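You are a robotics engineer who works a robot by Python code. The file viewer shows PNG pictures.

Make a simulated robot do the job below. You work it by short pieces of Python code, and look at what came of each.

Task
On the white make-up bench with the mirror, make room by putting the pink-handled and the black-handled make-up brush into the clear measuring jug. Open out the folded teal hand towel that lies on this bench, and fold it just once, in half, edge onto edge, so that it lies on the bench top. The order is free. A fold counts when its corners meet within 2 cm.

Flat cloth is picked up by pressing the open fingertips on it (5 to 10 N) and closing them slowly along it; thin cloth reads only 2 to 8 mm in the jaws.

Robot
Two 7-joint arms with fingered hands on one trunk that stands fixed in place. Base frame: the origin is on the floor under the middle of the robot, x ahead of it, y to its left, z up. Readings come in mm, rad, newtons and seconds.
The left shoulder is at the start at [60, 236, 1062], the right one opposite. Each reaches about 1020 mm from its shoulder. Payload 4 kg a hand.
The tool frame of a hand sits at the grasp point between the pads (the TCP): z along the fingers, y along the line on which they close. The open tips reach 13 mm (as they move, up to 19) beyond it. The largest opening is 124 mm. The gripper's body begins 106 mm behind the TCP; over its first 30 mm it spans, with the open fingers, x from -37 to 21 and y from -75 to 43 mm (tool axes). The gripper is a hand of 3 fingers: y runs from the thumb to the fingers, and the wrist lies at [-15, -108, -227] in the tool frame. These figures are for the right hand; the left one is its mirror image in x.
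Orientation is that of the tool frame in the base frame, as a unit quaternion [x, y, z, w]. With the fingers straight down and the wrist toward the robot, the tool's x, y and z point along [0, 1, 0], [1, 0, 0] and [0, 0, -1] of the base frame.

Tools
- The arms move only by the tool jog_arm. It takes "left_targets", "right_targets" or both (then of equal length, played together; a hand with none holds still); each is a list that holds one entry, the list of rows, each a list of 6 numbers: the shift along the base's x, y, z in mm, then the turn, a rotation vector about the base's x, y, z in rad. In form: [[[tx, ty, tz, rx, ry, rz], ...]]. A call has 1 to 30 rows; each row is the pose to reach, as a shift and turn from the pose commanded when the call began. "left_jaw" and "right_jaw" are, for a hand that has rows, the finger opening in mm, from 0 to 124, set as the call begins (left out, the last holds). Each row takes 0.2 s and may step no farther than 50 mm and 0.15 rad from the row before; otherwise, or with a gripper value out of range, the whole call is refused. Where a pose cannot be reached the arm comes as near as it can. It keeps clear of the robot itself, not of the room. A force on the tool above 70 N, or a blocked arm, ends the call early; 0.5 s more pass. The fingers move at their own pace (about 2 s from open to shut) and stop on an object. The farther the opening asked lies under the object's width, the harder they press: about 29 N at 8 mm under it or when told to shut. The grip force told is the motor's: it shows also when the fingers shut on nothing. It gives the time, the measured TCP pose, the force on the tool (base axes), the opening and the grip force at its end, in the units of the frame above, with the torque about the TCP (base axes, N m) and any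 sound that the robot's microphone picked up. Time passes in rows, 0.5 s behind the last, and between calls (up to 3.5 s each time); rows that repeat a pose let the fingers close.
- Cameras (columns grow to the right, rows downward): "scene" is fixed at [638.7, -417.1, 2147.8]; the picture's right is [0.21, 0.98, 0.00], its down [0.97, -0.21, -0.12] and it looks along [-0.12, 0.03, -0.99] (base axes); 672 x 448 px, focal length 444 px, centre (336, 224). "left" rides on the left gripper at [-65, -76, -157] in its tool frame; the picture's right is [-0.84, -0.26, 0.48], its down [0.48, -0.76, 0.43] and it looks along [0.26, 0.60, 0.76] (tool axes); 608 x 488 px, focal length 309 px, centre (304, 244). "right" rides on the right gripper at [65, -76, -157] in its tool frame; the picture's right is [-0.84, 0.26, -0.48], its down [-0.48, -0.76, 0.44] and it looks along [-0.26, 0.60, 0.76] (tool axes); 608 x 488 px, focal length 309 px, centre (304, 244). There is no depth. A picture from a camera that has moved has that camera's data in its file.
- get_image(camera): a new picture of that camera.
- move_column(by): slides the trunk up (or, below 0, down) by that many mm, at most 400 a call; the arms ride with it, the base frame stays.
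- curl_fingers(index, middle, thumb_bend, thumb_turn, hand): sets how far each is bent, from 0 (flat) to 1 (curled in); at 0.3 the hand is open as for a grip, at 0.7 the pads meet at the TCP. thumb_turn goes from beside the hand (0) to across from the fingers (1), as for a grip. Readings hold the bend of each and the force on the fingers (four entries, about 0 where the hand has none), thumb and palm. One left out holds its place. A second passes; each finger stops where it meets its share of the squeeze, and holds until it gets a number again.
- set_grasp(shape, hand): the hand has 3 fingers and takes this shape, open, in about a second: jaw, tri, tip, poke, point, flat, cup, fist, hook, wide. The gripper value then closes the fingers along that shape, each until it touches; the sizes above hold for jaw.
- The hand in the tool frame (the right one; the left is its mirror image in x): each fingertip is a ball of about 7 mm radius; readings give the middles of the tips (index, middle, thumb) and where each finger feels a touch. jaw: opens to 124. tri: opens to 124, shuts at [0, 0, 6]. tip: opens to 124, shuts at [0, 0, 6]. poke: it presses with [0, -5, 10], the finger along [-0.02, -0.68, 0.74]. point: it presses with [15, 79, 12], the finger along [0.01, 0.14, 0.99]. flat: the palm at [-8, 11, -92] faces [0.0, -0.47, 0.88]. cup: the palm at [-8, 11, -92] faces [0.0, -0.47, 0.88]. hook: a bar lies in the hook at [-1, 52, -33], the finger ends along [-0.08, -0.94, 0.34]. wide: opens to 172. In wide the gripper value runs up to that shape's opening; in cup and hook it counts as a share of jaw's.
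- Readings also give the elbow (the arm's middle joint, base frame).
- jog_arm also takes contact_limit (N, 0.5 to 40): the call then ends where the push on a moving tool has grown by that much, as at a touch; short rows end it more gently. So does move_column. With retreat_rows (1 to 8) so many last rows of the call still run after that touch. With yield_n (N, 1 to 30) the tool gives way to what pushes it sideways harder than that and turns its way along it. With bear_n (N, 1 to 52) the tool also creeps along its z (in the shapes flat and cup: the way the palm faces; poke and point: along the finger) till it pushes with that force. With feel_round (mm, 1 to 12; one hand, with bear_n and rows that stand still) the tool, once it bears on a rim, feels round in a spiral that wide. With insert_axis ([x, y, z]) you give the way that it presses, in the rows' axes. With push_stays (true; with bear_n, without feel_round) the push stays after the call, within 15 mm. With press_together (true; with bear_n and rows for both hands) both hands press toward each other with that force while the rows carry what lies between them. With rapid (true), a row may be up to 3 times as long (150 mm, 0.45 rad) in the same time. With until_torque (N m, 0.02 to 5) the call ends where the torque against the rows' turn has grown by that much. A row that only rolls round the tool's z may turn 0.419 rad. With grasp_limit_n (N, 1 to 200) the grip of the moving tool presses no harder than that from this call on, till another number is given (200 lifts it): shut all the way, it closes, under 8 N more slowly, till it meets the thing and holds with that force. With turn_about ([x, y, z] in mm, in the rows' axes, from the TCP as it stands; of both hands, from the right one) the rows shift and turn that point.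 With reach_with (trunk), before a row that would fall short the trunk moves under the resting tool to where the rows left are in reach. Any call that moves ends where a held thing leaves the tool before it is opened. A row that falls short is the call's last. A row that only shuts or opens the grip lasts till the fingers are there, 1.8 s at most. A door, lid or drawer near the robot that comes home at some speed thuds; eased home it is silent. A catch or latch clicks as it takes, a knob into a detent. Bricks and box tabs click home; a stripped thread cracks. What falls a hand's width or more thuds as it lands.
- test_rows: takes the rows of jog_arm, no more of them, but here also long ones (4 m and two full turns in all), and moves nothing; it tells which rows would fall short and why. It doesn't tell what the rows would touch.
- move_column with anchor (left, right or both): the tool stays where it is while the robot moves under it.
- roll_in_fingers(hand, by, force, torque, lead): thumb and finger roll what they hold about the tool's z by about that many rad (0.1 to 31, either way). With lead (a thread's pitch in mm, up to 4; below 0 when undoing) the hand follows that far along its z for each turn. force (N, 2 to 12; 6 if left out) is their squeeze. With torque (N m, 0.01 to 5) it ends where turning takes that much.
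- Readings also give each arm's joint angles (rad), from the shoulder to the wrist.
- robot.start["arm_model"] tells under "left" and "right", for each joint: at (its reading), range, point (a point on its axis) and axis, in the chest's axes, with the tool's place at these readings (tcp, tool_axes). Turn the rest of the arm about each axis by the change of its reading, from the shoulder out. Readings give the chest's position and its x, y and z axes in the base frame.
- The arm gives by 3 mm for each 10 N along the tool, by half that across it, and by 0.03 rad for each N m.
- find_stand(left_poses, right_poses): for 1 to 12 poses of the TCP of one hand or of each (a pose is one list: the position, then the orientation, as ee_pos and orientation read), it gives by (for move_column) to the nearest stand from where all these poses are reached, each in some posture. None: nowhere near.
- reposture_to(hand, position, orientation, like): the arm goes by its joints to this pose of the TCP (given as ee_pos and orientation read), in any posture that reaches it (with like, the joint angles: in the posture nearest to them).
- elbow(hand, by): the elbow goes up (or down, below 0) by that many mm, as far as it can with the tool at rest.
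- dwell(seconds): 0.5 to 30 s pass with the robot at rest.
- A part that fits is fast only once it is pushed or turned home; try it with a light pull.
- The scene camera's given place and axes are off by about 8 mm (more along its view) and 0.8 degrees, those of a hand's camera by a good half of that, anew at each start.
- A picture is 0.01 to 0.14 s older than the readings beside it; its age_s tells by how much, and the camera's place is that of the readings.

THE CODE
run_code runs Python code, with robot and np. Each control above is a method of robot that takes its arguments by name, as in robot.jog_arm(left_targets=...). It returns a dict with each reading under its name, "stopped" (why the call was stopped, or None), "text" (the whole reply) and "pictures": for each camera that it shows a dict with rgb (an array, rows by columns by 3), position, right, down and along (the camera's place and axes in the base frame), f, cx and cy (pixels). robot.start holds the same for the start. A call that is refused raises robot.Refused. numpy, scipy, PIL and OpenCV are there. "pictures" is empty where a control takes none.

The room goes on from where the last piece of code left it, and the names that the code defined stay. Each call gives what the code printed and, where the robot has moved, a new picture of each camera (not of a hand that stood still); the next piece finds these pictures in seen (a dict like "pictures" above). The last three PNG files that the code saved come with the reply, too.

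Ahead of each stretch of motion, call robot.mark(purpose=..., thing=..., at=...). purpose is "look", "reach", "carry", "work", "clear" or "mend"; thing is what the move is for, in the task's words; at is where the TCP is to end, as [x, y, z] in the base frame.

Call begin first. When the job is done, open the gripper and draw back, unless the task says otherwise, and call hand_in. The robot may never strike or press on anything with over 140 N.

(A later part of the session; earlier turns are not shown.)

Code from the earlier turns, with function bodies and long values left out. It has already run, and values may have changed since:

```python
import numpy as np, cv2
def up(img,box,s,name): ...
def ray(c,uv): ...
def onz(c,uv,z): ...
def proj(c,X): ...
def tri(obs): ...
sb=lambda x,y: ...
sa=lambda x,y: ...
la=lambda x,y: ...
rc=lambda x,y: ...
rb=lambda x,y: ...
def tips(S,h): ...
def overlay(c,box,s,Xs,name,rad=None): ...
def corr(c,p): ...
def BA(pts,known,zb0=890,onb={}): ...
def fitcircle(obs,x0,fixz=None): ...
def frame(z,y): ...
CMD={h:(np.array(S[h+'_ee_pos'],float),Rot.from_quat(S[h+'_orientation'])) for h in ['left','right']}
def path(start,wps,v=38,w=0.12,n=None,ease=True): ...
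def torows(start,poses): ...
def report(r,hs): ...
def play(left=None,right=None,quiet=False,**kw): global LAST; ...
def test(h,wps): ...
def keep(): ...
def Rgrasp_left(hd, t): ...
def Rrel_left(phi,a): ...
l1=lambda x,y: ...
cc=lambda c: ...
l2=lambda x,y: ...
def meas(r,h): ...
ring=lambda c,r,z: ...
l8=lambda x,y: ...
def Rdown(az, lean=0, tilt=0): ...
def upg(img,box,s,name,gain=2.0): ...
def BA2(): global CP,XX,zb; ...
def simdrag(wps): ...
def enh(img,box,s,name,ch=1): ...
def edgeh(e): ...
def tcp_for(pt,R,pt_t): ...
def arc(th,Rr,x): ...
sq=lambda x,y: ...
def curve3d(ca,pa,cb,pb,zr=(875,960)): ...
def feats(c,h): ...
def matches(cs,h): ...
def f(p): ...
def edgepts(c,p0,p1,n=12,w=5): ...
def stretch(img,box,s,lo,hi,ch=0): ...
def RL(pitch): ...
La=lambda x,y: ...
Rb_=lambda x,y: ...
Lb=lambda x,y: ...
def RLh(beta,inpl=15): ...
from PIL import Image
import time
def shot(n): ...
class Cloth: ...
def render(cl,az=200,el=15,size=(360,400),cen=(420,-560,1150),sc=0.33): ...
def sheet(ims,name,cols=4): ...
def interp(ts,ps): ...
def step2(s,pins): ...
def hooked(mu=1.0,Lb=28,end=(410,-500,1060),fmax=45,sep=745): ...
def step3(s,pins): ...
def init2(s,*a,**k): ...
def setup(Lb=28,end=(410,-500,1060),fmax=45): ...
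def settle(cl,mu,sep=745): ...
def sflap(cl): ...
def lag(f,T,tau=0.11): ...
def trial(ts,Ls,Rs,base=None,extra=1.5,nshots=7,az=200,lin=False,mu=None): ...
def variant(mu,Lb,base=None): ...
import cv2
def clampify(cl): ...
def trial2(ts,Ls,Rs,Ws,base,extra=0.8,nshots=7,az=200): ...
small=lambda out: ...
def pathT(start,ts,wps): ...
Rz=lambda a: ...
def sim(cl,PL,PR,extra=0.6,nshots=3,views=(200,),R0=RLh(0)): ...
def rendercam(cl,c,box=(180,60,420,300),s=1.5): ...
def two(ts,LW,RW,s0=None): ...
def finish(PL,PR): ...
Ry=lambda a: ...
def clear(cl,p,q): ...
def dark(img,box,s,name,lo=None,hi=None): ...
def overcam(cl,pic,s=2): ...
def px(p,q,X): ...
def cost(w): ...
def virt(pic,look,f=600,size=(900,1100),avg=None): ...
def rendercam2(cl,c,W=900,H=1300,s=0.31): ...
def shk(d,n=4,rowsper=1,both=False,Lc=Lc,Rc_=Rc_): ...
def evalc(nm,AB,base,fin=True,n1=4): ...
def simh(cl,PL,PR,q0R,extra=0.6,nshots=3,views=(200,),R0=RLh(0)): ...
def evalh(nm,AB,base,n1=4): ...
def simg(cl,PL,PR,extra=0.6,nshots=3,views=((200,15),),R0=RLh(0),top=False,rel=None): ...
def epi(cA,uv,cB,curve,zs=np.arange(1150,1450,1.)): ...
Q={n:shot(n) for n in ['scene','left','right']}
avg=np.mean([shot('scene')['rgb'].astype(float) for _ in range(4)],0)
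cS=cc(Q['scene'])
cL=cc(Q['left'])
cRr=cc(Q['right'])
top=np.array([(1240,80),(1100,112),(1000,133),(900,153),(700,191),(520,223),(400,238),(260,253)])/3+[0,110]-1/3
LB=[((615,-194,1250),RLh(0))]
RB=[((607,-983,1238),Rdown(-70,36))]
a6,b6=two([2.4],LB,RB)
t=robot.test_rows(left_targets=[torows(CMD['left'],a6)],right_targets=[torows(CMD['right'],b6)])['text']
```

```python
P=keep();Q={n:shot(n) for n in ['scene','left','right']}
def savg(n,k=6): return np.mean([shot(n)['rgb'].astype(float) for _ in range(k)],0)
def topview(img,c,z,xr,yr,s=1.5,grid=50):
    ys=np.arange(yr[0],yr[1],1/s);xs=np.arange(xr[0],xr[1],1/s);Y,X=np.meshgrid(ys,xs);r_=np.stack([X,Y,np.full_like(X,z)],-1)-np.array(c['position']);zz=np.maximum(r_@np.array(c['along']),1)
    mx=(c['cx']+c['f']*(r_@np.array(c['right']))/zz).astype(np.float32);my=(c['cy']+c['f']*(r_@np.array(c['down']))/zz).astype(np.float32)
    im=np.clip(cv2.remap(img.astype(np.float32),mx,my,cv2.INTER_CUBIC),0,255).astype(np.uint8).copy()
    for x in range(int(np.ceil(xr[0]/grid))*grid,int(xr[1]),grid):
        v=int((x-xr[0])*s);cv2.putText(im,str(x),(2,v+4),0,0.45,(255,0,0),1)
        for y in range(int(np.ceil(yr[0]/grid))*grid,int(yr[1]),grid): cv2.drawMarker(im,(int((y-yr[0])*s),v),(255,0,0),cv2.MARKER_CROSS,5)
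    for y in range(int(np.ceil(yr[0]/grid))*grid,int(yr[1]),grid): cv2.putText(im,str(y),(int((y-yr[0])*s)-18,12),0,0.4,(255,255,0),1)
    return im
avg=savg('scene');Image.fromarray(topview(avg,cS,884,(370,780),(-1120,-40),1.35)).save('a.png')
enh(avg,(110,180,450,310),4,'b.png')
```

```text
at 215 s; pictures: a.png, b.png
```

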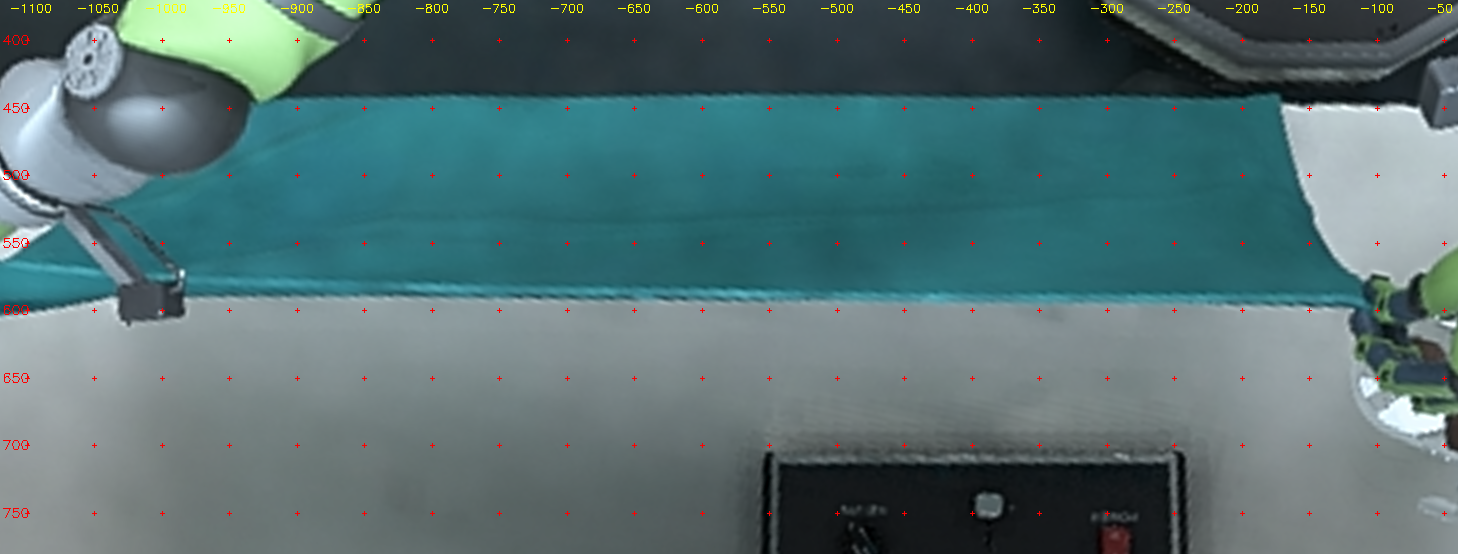

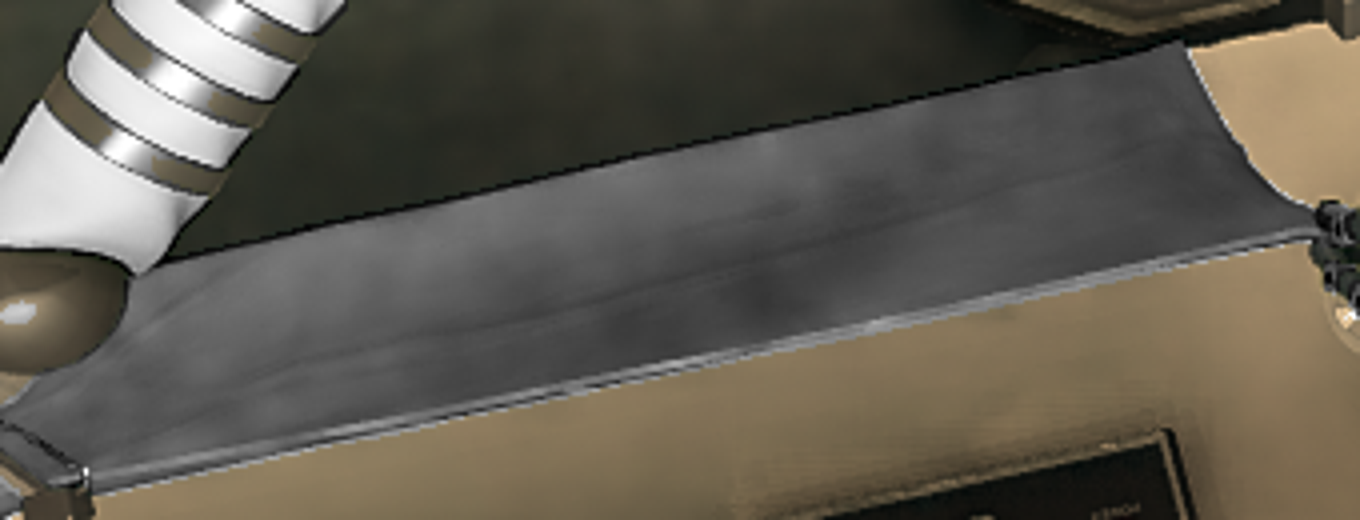

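```python
def chain(P,ts,mu,Lb,S=482,N=61,dt=2e-4,x0=None,ang=None,extra=1.0,damp=1.5):
    mu=np.array(mu,float)[:,None];Lb=np.array(Lb,float)[:,None];B=len(mu);h=S/(N-1)
    T=ts[-1]+extra;f=lag(interp(ts,P),T)
    x=np.zeros((2,B,N));x[0]=P[0][0];x[1]=P[0][1]-h*np.arange(N)
    if x0 is not None: x=x0.copy()
    v=np.zeros_like(x);kb=9810*Lb**3/h**4;rec=[]
    for k in range(int(T/dt)):
        a=np.zeros_like(x);c=(x[...,2:]-2*x[...,1:-1]+x[...,:-2])*kb+(v[...,2:]-2*v[...,1:-1]+v[...,:-2])*40;a[...,2:]-=c;a[...,1:-1]+=2*c;a[...,:-2]-=c;a[1]-=9810
        v=v*(1-damp*dt)+a*dt;xo=x;x=x+v*dt;g=f(k*dt)[:,None];x[:,:,0]=g
        for o in (0,1):
            d=x[...,o+1::2]-x[...,o:-1:2];n=np.sqrt((d*d).sum(0));d*=0.5*(1-h/n);x[...,o:-1:2]+=d;x[...,o+1::2]-=d;x[:,:,0]=g
        d=np.stack([np.minimum(x[0]-460,0),np.maximum(x[1]-872,0)]);n=np.sqrt((d*d).sum(0))+1e-9;pen=np.maximum(0,12-n)*(x[1]>840);nn=d/n
        rel=x-xo;rel-=nn*(rel*nn).sum(0);rn=np.sqrt((rel*rel).sum(0))+1e-12;x+=nn*pen-rel*np.minimum(1,mu*pen/rn)
        v=(x-xo)/dt
        if k%int(0.2/dt)==0: rec.append(x.copy())
    return x,rec,h
mus=[.3,.5,.7]*2;Lbs=[15]*3+[28]*3
t0=time.time();xA,_,h=chain([(410,1262),(615,1250)],[0,2.4],mus,Lbs)
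def edgepos(x):
    o=[]
    for b in range(x.shape[1]):
        k=np.nonzero((x[0,b]>=450)&(x[1,b]>878))[0].max();o.append(round(x[0,b,k]-(x.shape[2]-1-k)*h))
    return o
print(edgepos(xA),time.time()-t0)
for tgt in [(660,1250),(680,1240),(700,1220),(720,1200),(720,1170)]:
    xB,_,_=chain([(615,1250),tgt],[0,1.6],mus,Lbs,x0=xA);print(tgt,edgepos(xB))
```

```text
[382, 380, 379, 381, 380, 379] 4.740572929382324
(660, 1250) [505, 438, 410, 505, 410, 410]
(680, 1240) [516, 489, 420, 518, 488, 411]
(700, 1220) [509, 482, 415, 514, 488, 461]
(720, 1200) [502, 477, 428, 505, 483, 441]
(720, 1170) [422, 389, 379, 450, 386, 379]
at 215 s; pictures: none, as the robot has not moved
```

```python
mus=[.2,.3,.4,.5,.7]*2;Lbs=[13]*5+[22]*5
xA,_,h=chain([(410,1262),(615,1250)],[0,2.4],mus,Lbs);print(edgepos(xA))
for Xh,z0 in [(730,1130),(690,1180)]:
    xB,_,_=chain([(615,1250),(Xh,z0)],[0,1.8],mus,Lbs,x0=xA);print(Xh,z0,edgepos(xB))
    for z in range(z0+10,z0+71,10):
        xB,_,_=chain([(Xh,z-10),(Xh,z)],[0,0.6],mus,Lbs,x0=xB,extra=0.8);print(z,edgepos(xB))
```

```text
[386, 382, 381, 380, 379, 382, 382, 381, 380, 379]
730 1130 [386, 382, 381, 380, 379, 386, 382, 381, 380, 379]
1140 [397, 382, 381, 380, 379, 397, 387, 381, 380, 379]
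1150 [415, 398, 386, 380, 379, 422, 403, 389, 380, 379]
1160 [453, 416, 402, 390, 379, 462, 422, 410, 388, 379]
1170 [468, 452, 421, 406, 389, 466, 461, 414, 415, 387]
1180 [479, 465, 460, 430, 403, 478, 463, 464, 449, 403]
1190 [491, 477, 467, 466, 422, 489, 475, 464, 460, 427]
1200 [502, 489, 478, 470, 468, 500, 487, 477, 470, 460]
690 1180 [386, 382, 381, 380, 379, 383, 382, 381, 380, 379]
1190 [405, 382, 381, 380, 379, 388, 383, 381, 380, 379]
1200 [443, 406, 390, 387, 379, 477, 403, 386, 382, 381]
1210 [477, 454, 413, 397, 388, 477, 474, 421, 395, 391]
1220 [485, 471, 470, 426, 403, 482, 474, 473, 415, 402]
1230 [497, 484, 472, 478, 416, 495, 482, 473, 477, 421]
1240 [509, 497, 486, 478, 483, 507, 495, 485, 477, 486]
1250 [521, 509, 499, 492, 483, 519, 507, 498, 490, 486]
at 215 s; pictures: none, as the robot has not moved
```

```python
LC=[((728,-194,1160),RLh(-5))];RC=[((724,-981,1152),Rdown(-55,58))]
a7,b7=two([1.8],LC,RC)
t=robot.test_rows(left_targets=[torows(CMD['left'],a7)],right_targets=[torows(CMD['right'],b7)])['text'];print(t)
test('right',[((724,-981,1210),Rdown(-55,58))])
for h,(p,q),sx in (('left',a7[-1],1),('right',b7[-1],-1)):
    print(h,'cam',np.round(p+q.apply([-65*sx,-76,-157])),'knuckle',np.round(p+q.apply([0,45,-70])))
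if t.startswith('every'):
    robot.mark(purpose='work',thing='teal hand towel',at=b7[-1][0].tolist())
    r=play(left=a7,right=b7)
```

```text
every row is in reach
left fingertips at the last pose, as now bent (base frame): [[732.0, -203.0, 1158.0], [730.0, -186.0, 1153.0], [716.0, -194.0, 1154.0]]
right fingertips at the last pose, as now bent (base frame): [[734.0, -978.0, 1151.0], [721.0, -991.0, 1154.0], [722.0, -982.0, 1141.0]]
every row is in reach
right fingertips at the last pose, as now bent (base frame): [[734.0, -978.0, 1209.0], [721.0, -991.0, 1212.0], [722.0, -982.0, 1199.0]]
left cam [ 667. -216. 1334.] knuckle [ 779. -176. 1223.]
right cam [ 678. -802. 1171.] knuckle [ 704. -952. 1227.]
stopped: None t 217.3
left pos [727.0, -192.6, 1160.3] F [-1.4, -1.9, -0.9] w 0.5 gf 13.9 ff [0.0, 0.1, 0.1, 0.0, 0.1, 0.0]
   tips [[-8.2, 3.9, 5.6], [9.2, 2.9, 5.8], [1.8, -11.0, 8.1]] q [-0.342, 1.037, 0.623, 0.998, -1.134, 1.028, 1.131] elb [388.7, 162.1, 1375.5]
right pos [724.2, -978.6, 1152.3] F [0.8, 2.9, -0.4] w 0.1 gf 16.1 ff [0.0, 0.0, 0.0, 0.1, 0.0, 0.0]
   tips [[9.8, -1.0, 5.6], [-9.3, 3.9, 5.4], [-1.7, -10.2, 6.7]] q [0.712, 0.927, -0.195, 0.75, -2.859, 0.469, 2.789] elb [313.0, -520.9, 1275.3]
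at 217 s; pictures: scene, right, left
```

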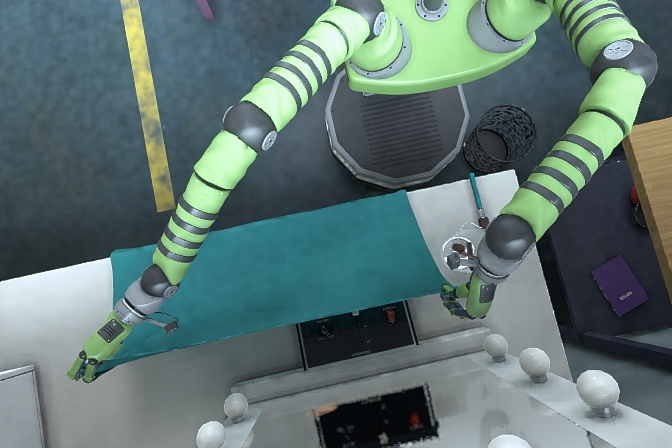

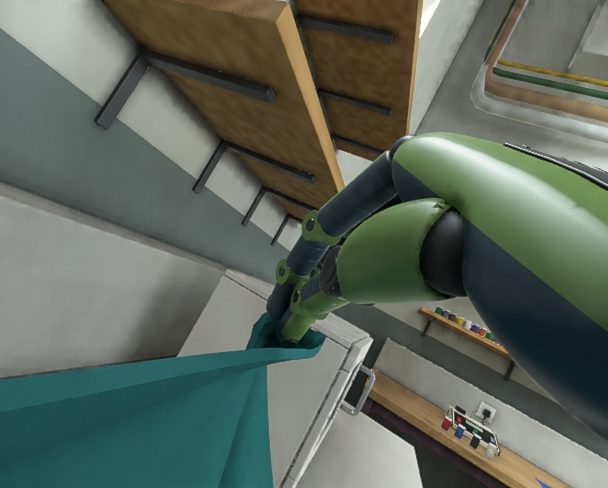

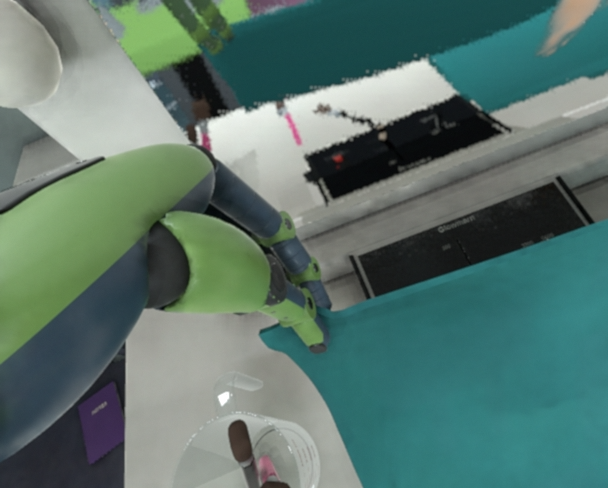

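```python
P=keep();Q={n:shot(n) for n in ['scene','left','right']}
avg=savg('scene');Image.fromarray(topview(avg,cS,884,(370,780),(-1150,-70),1.35)).save('a.png')
enh(avg,(60,180,460,390),3,'b.png')
```

```text
at 218 s; pictures: a.png, b.png
```

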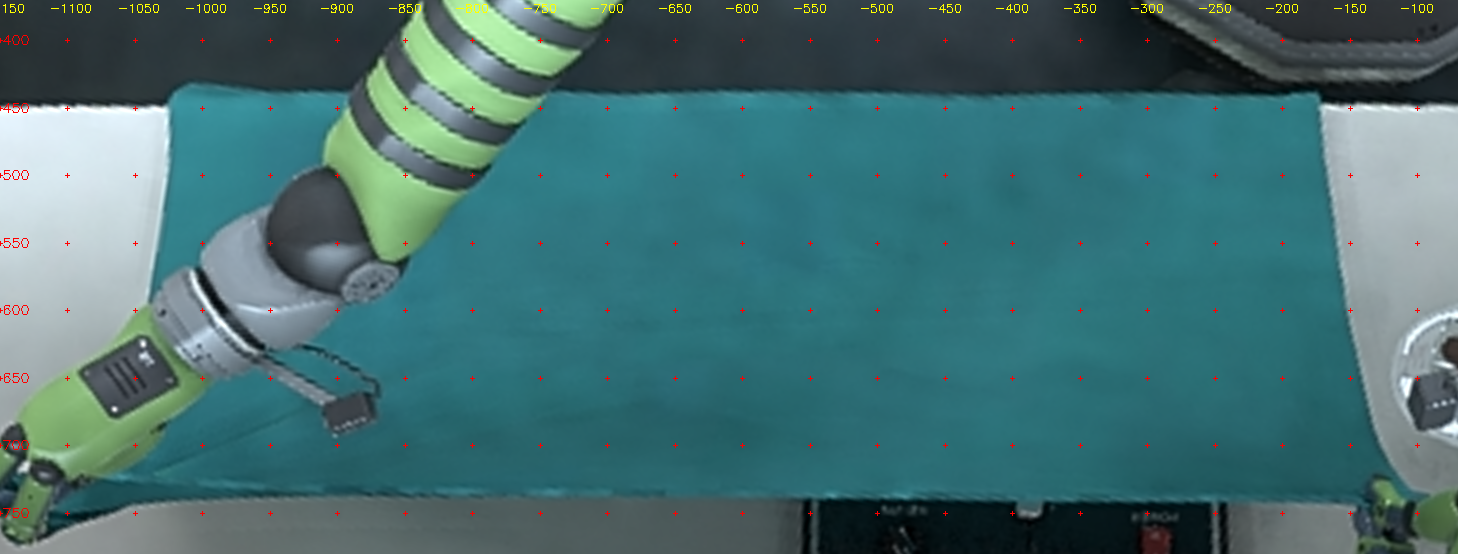

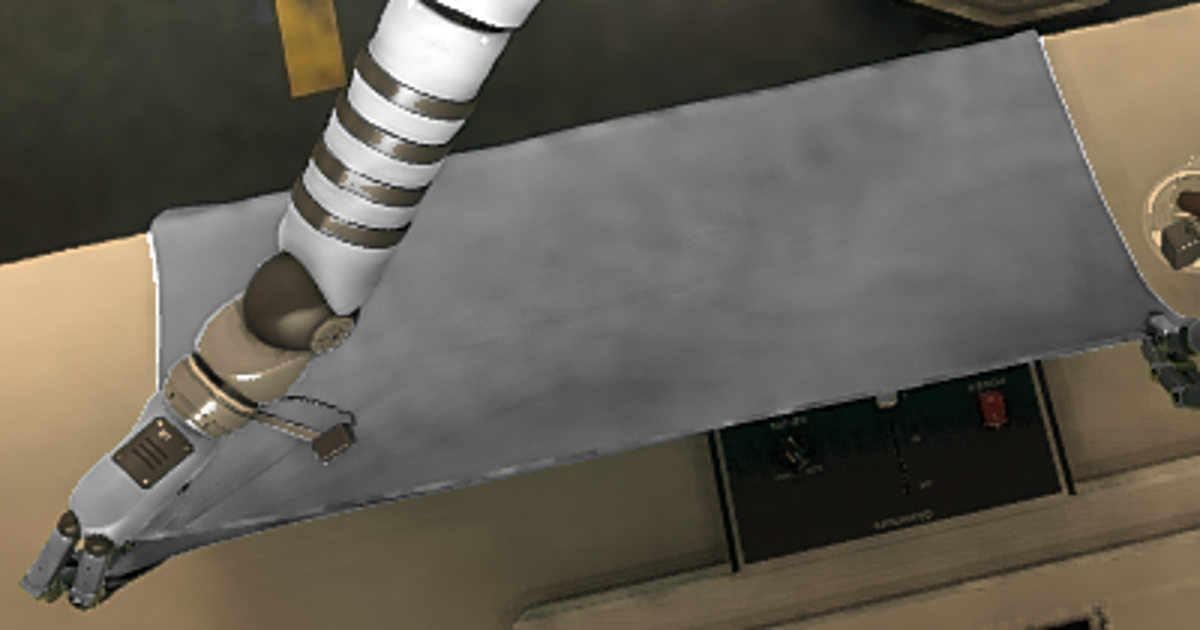

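```python
def sample(img,c,X):
    r_=X-np.array(c['position']);zz=r_@np.array(c['along'])
    mx=(c['cx']+c['f']*(r_@np.array(c['right']))/zz).astype(np.float32);my=(c['cy']+c['f']*(r_@np.array(c['down']))/zz).astype(np.float32)
    return cv2.remap(img.astype(np.float32),mx,my,cv2.INTER_LINEAR)
def front(img,ys=(-185,-250,-400,-550,-680,-900,-960,-1010),z=885):
    xs=np.arange(400,540,0.5);o=[]
    for y in ys:
        X=np.stack(np.broadcast_arrays(xs[:,None],y+np.arange(-6,7,2.)[None],z),-1).astype(float);p=sample(img,cS,X).mean(1);t=(p[:,1]+p[:,2])/2-p[:,0]
        ref=np.median(t[-30:]);k=np.nonzero(t<0.55*ref+4)[0];o.append(round(float(xs[k.max()]),1) if len(k) else None)
    return o
print(front(avg))
robot.mark(purpose='work',thing='teal hand towel',at=[724,-981,1175])
def both(dl,dr,n,**k):
    dl=np.array(dl,float);dr=np.array(dr,float);u=np.arange(1,n+1)/n
    return play(left=[(CMD['left'][0]+dl*s,CMD['left'][1]) for s in u],right=[(CMD['right'][0]+dr*s,CMD['right'][1]) for s in u],**k)
r=both((0,0,18),(0,0,18),4);avg=savg('scene',3);print(front(avg))
Image.fromarray(topview(avg,cS,884,(370,600),(-1150,-70),1.35)).save('a.png')
```

```text
[438.5, 440.5, 440.0, 438.0, 439.0, 535.0, 430.5, 433.0]
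stopped: None t 219.8
left pos [728.4, -193.7, 1178.9] F [-0.5, -2.9, -0.1] w 0.5 gf 14.0 ff [0.0, 0.0, 0.0, 0.0, 0.0, 0.0]
   tips [[-8.2, 3.9, 5.6], [9.2, 2.9, 5.8], [1.8, -11.0, 8.1]] q [-0.358, 1.033, 0.628, 0.951, -1.115, 1.061, 1.098] elb [386.4, 158.2, 1376.6]
right pos [724.3, -978.4, 1170.4] F [0.4, 2.7, -1.3] w 0.1 gf 15.7 ff [0.0, 0.0, 0.0, 0.0, 0.0, 0.0]
   tips [[9.8, -1.0, 5.6], [-9.3, 3.9, 5.4], [-1.7, -10.2, 6.7]] q [0.705, 0.904, -0.195, 0.747, -2.843, 0.445, 2.77] elb [310.5, -519.4, 1285.5]
[438.0, 439.5, 437.0, 437.5, 436.0, 537.0, 539.5, 426.5]
at 220 s; pictures: scene, right, left, a.png
```

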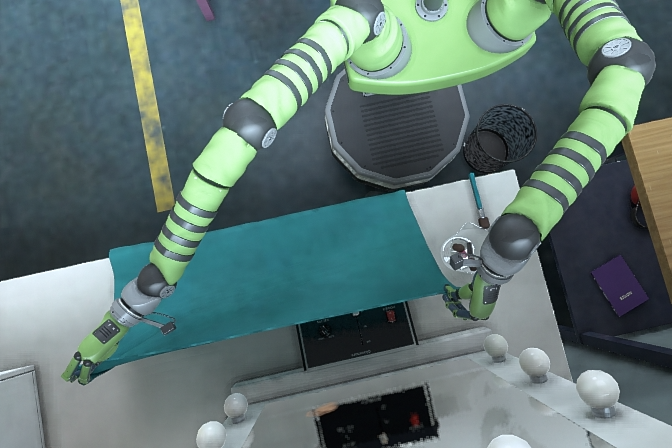

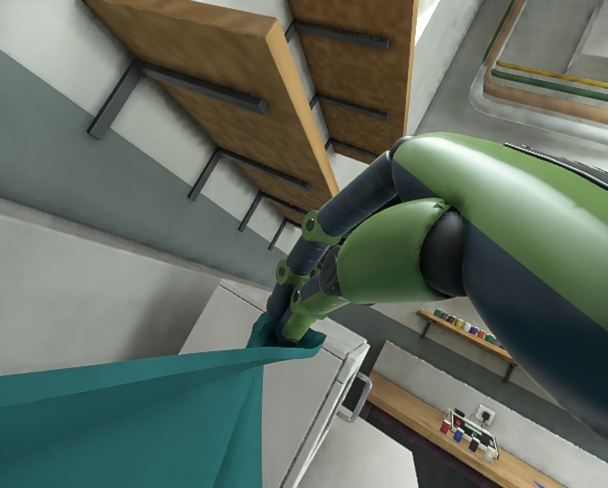

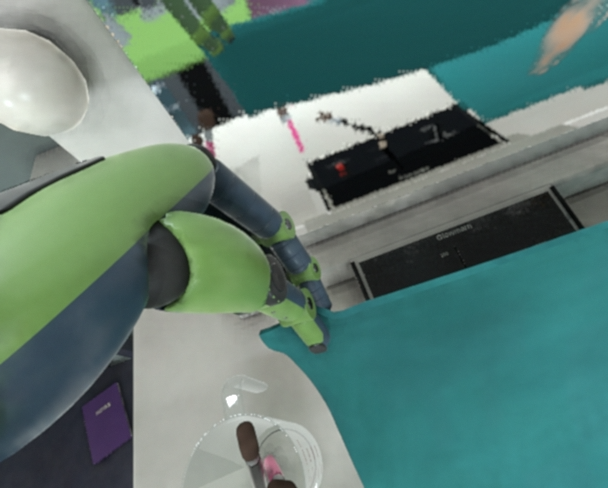

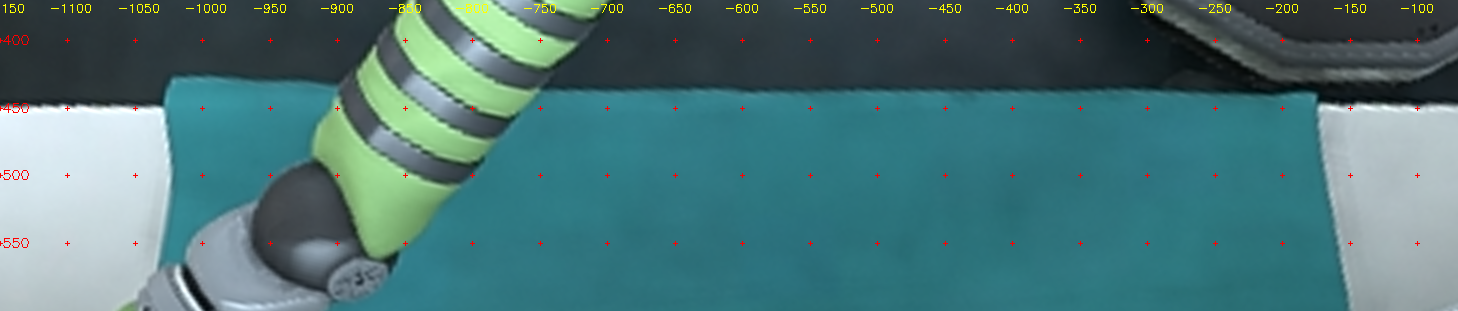

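```python
r=both((0,0,13),(0,0,2),3,quiet=True);avg=savg('scene',3);print(front(avg))
Image.fromarray(topview(avg,cS,884,(370,600),(-1150,-70),1.35)).save('a.png')
```

```text
[435.5, 441.0, 436.5, 435.0, 432.0, 538.0, 539.5, 433.0]
at 223 s; pictures: scene, left, a.png
```

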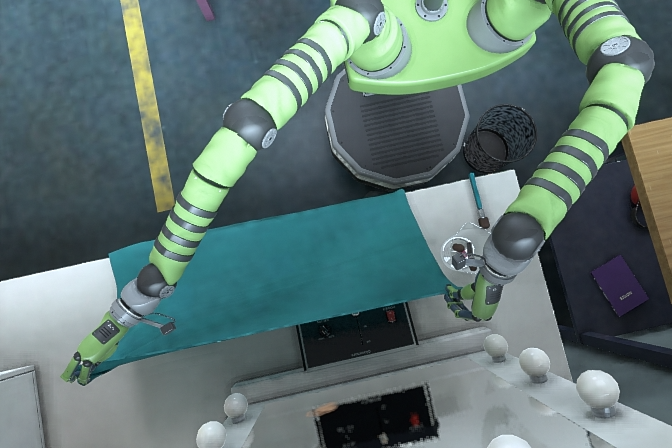

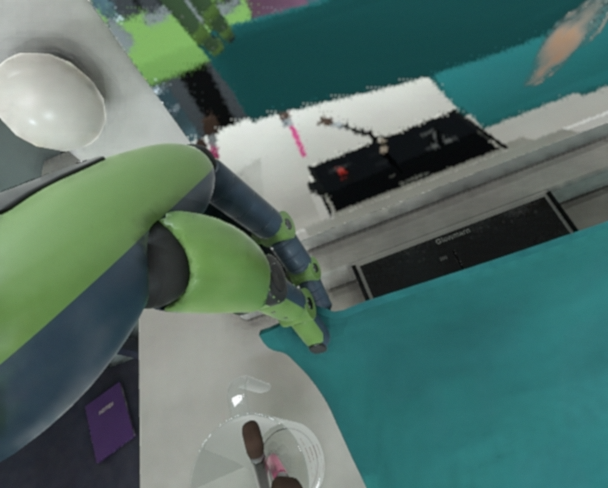

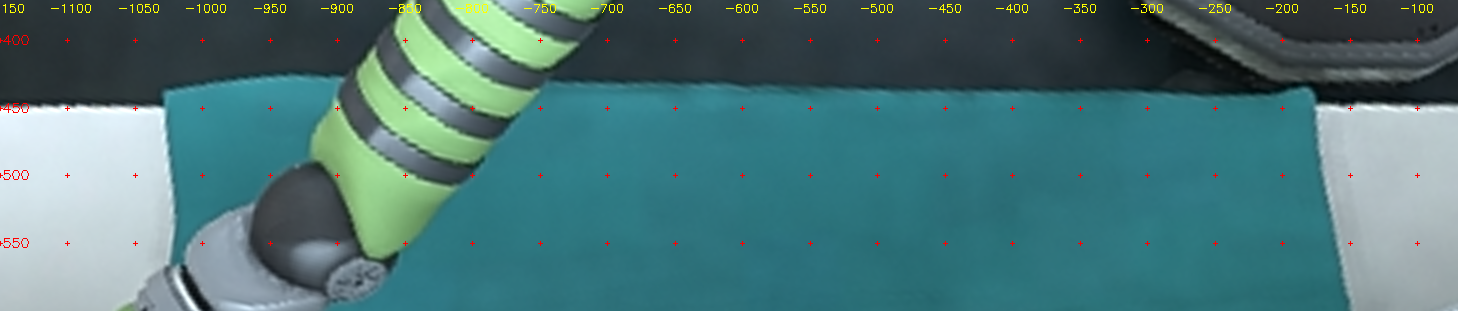

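```python
r=both((2,0,12),(0,0,0),3,quiet=True);avg=savg('scene',3);print(front(avg))
Image.fromarray(topview(avg,cS,884,(370,600),(-1150,-70),1.35)).save('a.png')
```

```text
[427.5, 432.0, 437.5, 430.0, 425.0, 538.5, 539.5, 443.5]
at 224 s; pictures: scene, left, a.png
```

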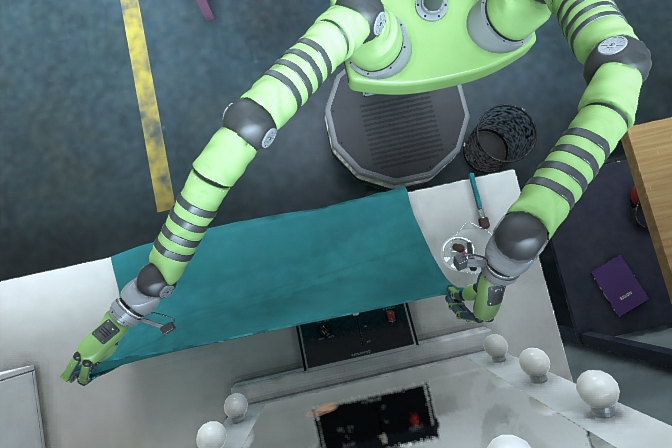

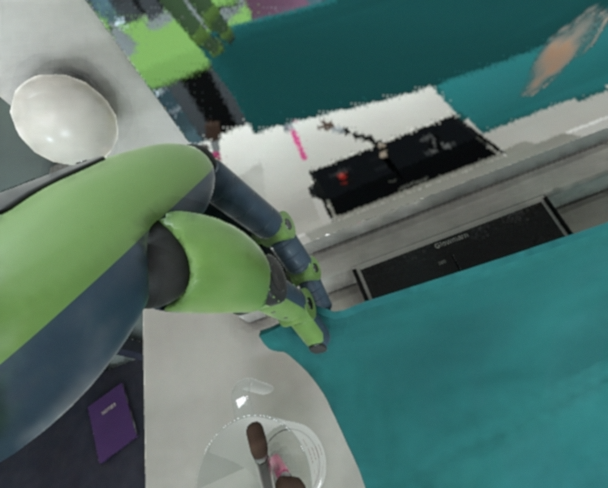

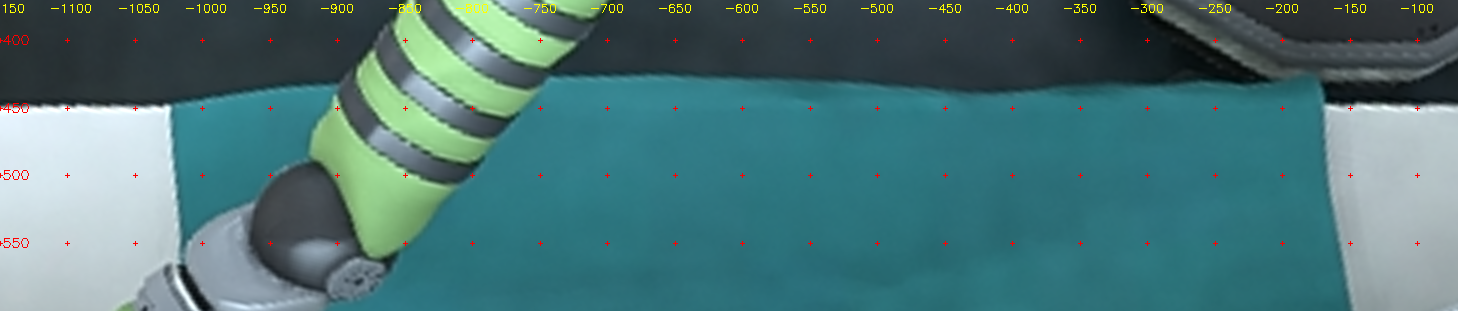

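```python
r=both((0,5,5),(0,0,0),3);avg=savg('scene',3);print(front(avg))
Image.fromarray(topview(avg,cS,884,(370,600),(-1150,-70),1.35)).save('a.png')
```

```text
stopped: None t 226.5
left pos [730.9, -189.4, 1208.8] F [-0.1, -3.6, -1.4] w 0.5 gf 13.8 ff [0.1, 0.1, 0.0, 0.1, 0.1, 0.1]
   tips [[-8.2, 3.9, 5.6], [9.2, 2.9, 5.8], [1.8, -11.0, 8.1]] q [-0.379, 1.026, 0.637, 0.88, -1.086, 1.117, 1.042] elb [383.3, 153.3, 1381.7]
right pos [725.3, -979.7, 1172.2] F [-0.5, 4.1, -1.2] w 0.1 gf 15.9 ff [0.1, 0.1, 0.0, 0.0, 0.1, 0.0]
   tips [[9.8, -1.0, 5.6], [-9.3, 3.9, 5.4], [-1.7, -10.2, 6.7]] q [0.705, 0.904, -0.195, 0.745, -2.841, 0.442, 2.768] elb [310.5, -519.4, 1285.5]
[426.0, 431.5, 430.5, 424.5, 425.0, 535.5, 539.5, 452.5]
at 227 s; pictures: scene, left, a.png
```

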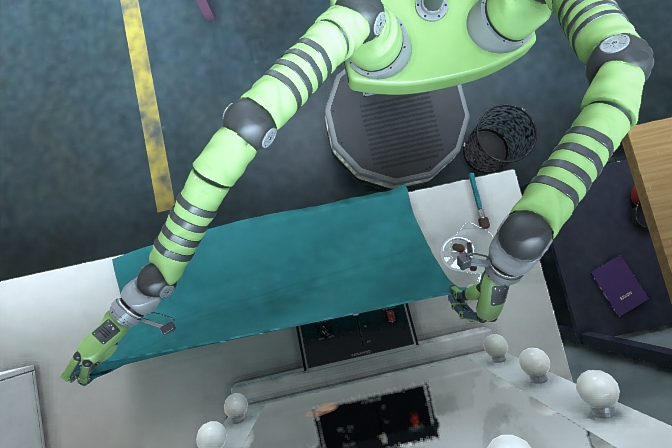

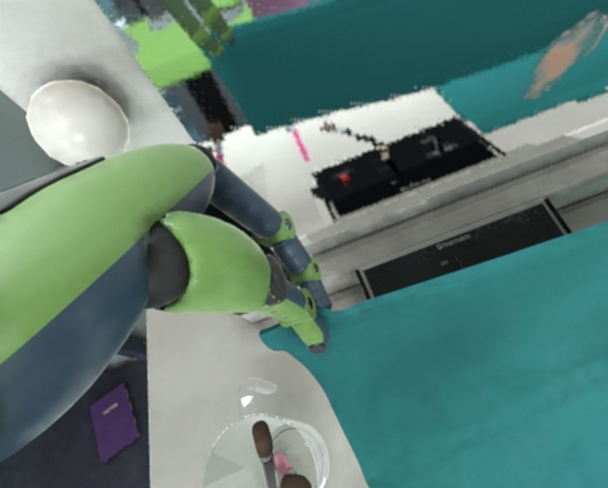

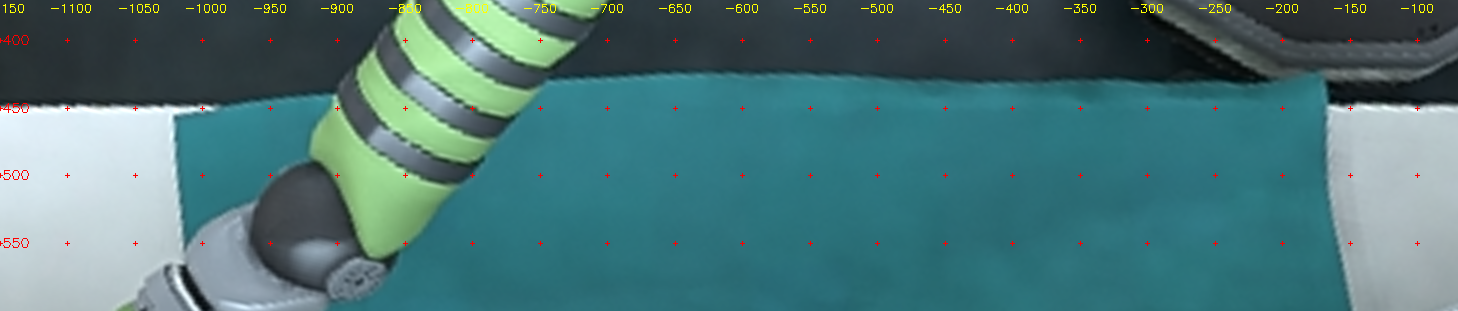

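```python
r=both((2,0,7),(0,0,0),2,quiet=True);avg=savg('scene',3);print(front(avg))
Image.fromarray(topview(avg,cS,884,(370,600),(-1150,-70),1.35)).save('a.png')
```

```text
[444.5, 440.5, 436.5, 436.5, 442.0, 535.5, 539.5, 459.0]
at 228 s; pictures: scene, left, a.png
```

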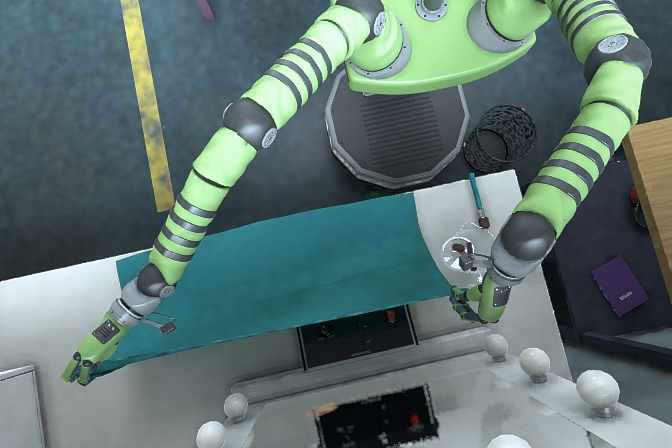

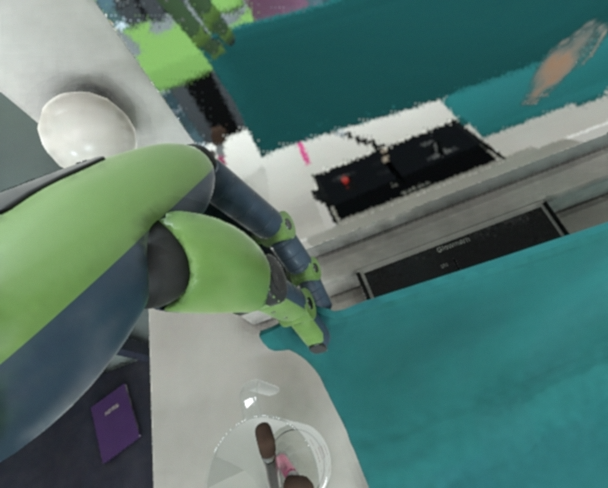

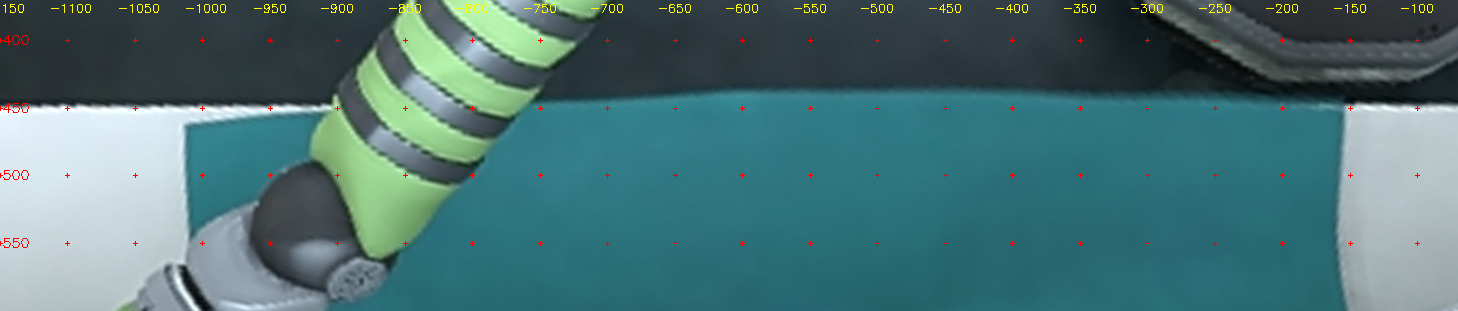

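```python
Lp,Rp=CMD['left'][0],CMD['right'][0];print(Lp,Rp)
LD=[(Lp+[2,0,7],CMD['left'][1]),((712,-191,1165),RLh(2)),((675,-192,1112),RLh(12))]
RD=[(Rp+[0,0,4],CMD['right'][1]),((712,-980,1140),Rdown(-57,54)),((688,-980,1102),Rdown(-60,47))]
a8,b8=two([0.8,1.8,2.8],LD,RD)
t=robot.test_rows(left_targets=[torows(CMD['left'],a8)],right_targets=[torows(CMD['right'],b8)])['text'];print(t)
print([round(np.linalg.norm(p[0]-q[0])) for p,q in zip(a8,b8)])
RE=[((625,-980,1066),Rdown(-68,35)),((578,-980,1022),Rdown(-76,25)),((535,-980,972),Rdown(-83,16)),((500,-980,915),Rdown(-87,12))]
bb=pathT(b8[-1],[0.7,1.4,2.1,2.8],RE)
print(robot.test_rows(right_targets=[torows(CMD['right'],b8+bb)])['text'])
```

```text
[ 732. -189. 1215.] [ 724. -981. 1172.]
every row is in reach
left fingertips at the last pose, as now bent (base frame): [[679.0, -201.0, 1111.0], [680.0, -184.0, 1106.0], [666.0, -192.0, 1103.0]]
right fingertips at the last pose, as now bent (base frame): [[698.0, -977.0, 1100.0], [684.0, -990.0, 1103.0], [685.0, -979.0, 1092.0]]
[793, 793, 793, 793, 793, 792, 791, 790, 789, 789, 789, 788, 788, 788]
max step 24.0 0.084
every row is in reach
right fingertips at the last pose, as now bent (base frame): [[510.0, -979.0, 912.0], [491.0, -985.0, 912.0], [498.0, -971.0, 908.0]]
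at 229 s; pictures: scene
```

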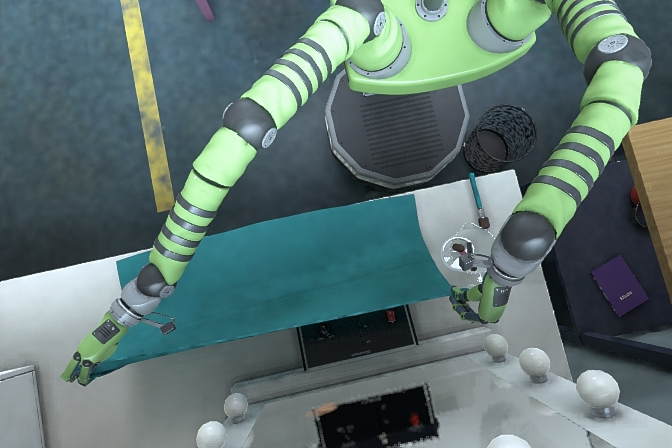

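```python
robot.mark(purpose='work',thing='teal hand towel',at=b8[-1][0].tolist())
r=play(left=a8,right=b8);avg=savg('scene',4);print(front(avg))
Image.fromarray(topview(avg,cS,884,(370,780),(-1150,-70),1.35)).save('a.png')
```

```text
stopped: None t 232.3
left pos [675.2, -191.1, 1113.4] F [-0.5, -1.7, 0.1] w 0.3 gf 13.9 ff [0.0, 0.0, 0.0, 0.1, 0.0, 0.0]
   tips [[-8.2, 3.9, 5.6], [9.2, 2.9, 5.8], [1.8, -11.0, 8.1]] q [-0.421, 0.831, 0.391, 1.574, -1.644, 0.724, 1.833] elb [346.4, 183.0, 1436.4]
right pos [688.4, -978.8, 1104.7] F [-0.2, 1.3, 0.2] w 0.1 gf 15.6 ff [0.0, 0.0, 0.1, 0.0, 0.1, 0.0]
   tips [[9.8, -1.0, 5.6], [-9.3, 3.9, 5.4], [-1.7, -10.2, 6.7]] q [0.686, 0.883, -0.262, 0.857, -2.536, 0.379, 2.557] elb [311.5, -515.9, 1297.2]
[454.0, 450.0, 443.5, 441.5, 446.5, 530.0, 451.0, 460.0]
at 232 s; pictures: scene, right, left, a.png
```

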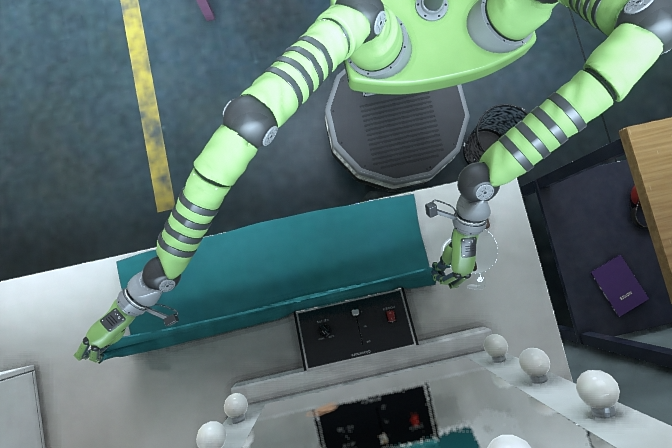

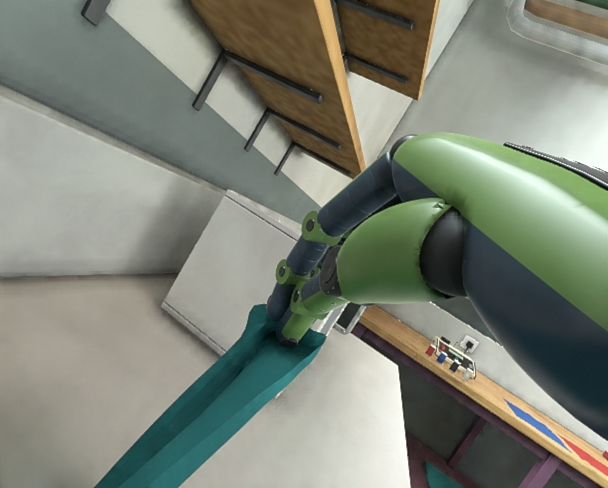

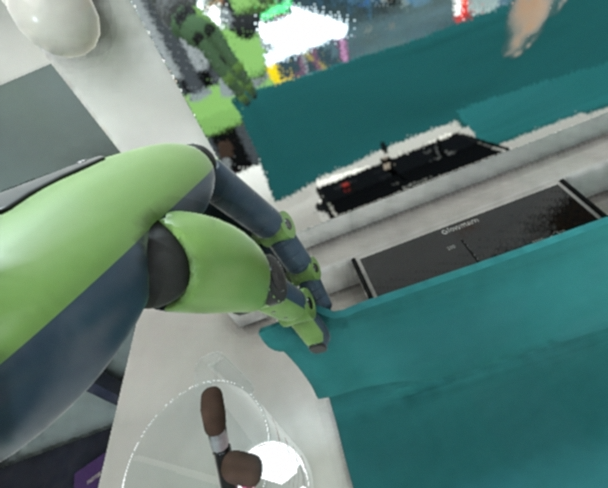

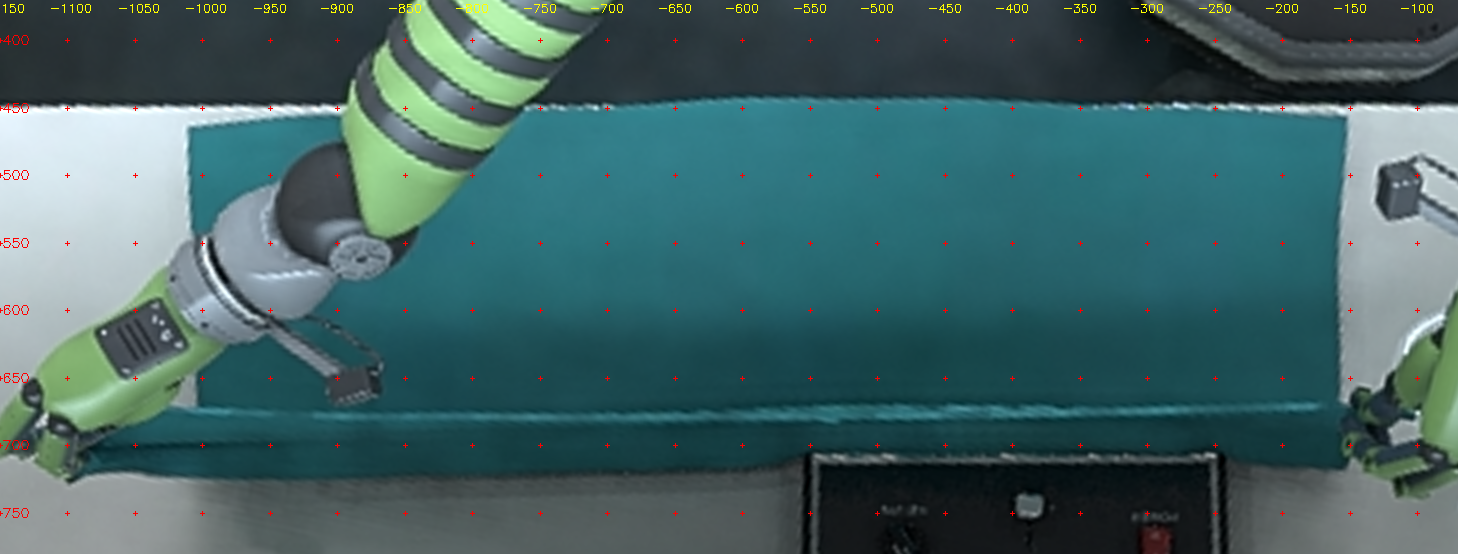

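```python
P=keep();Q={n:shot(n) for n in ['scene','left','right']};avg=savg('scene',10)
A_=topview(avg,cS,886,(420,520),(-1060,-960),6,10);B_=topview(avg,cS,886,(420,520),(-200,-100),6,10)
Image.fromarray(np.hstack([A_,B_])).save('a.png')
al=savg('left',4);ar=savg('right',4)
up(al.astype(np.uint8),(240,290,380,420),8,'b.png');up(np.clip(ar*1.4,0,255).astype(np.uint8),(210,280,350,410),8,'c.png')
def toolray(c,uv,pose):
    p,d=ray(c,uv);return pose[1].inv().apply(p-pose[0]),pose[1].inv().apply(d)
ML=meas(r,'left');MR_=meas(r,'right');cL=cc(Q['left']);cRr=cc(Q['right'])
o,d=toolray(cL,(260,331),ML);print([np.round(o+d*(y-o[1])/d[1],1) for y in (-12,-6,0,6)])
o,d=toolray(cRr,(326,336),MR_);print([np.round(o+d*(z-o[2])/d[2],1) for z in (-15,-5,5,15)])
```

```text
[array([ 14.6, -12. , -31.3]), array([ 22. ,  -6. , -19.5]), array([29.4,  0. , -7.6]), array([36.8,  6. ,  4.2])]
[array([-14.4, -11.8, -15. ]), array([-19.8,  -7.3,  -5. ]), array([-25.2,  -2.8,   5. ]), array([-30.6,   1.8,  15. ])]
at 233 s; pictures: a.png, b.png, c.png
```

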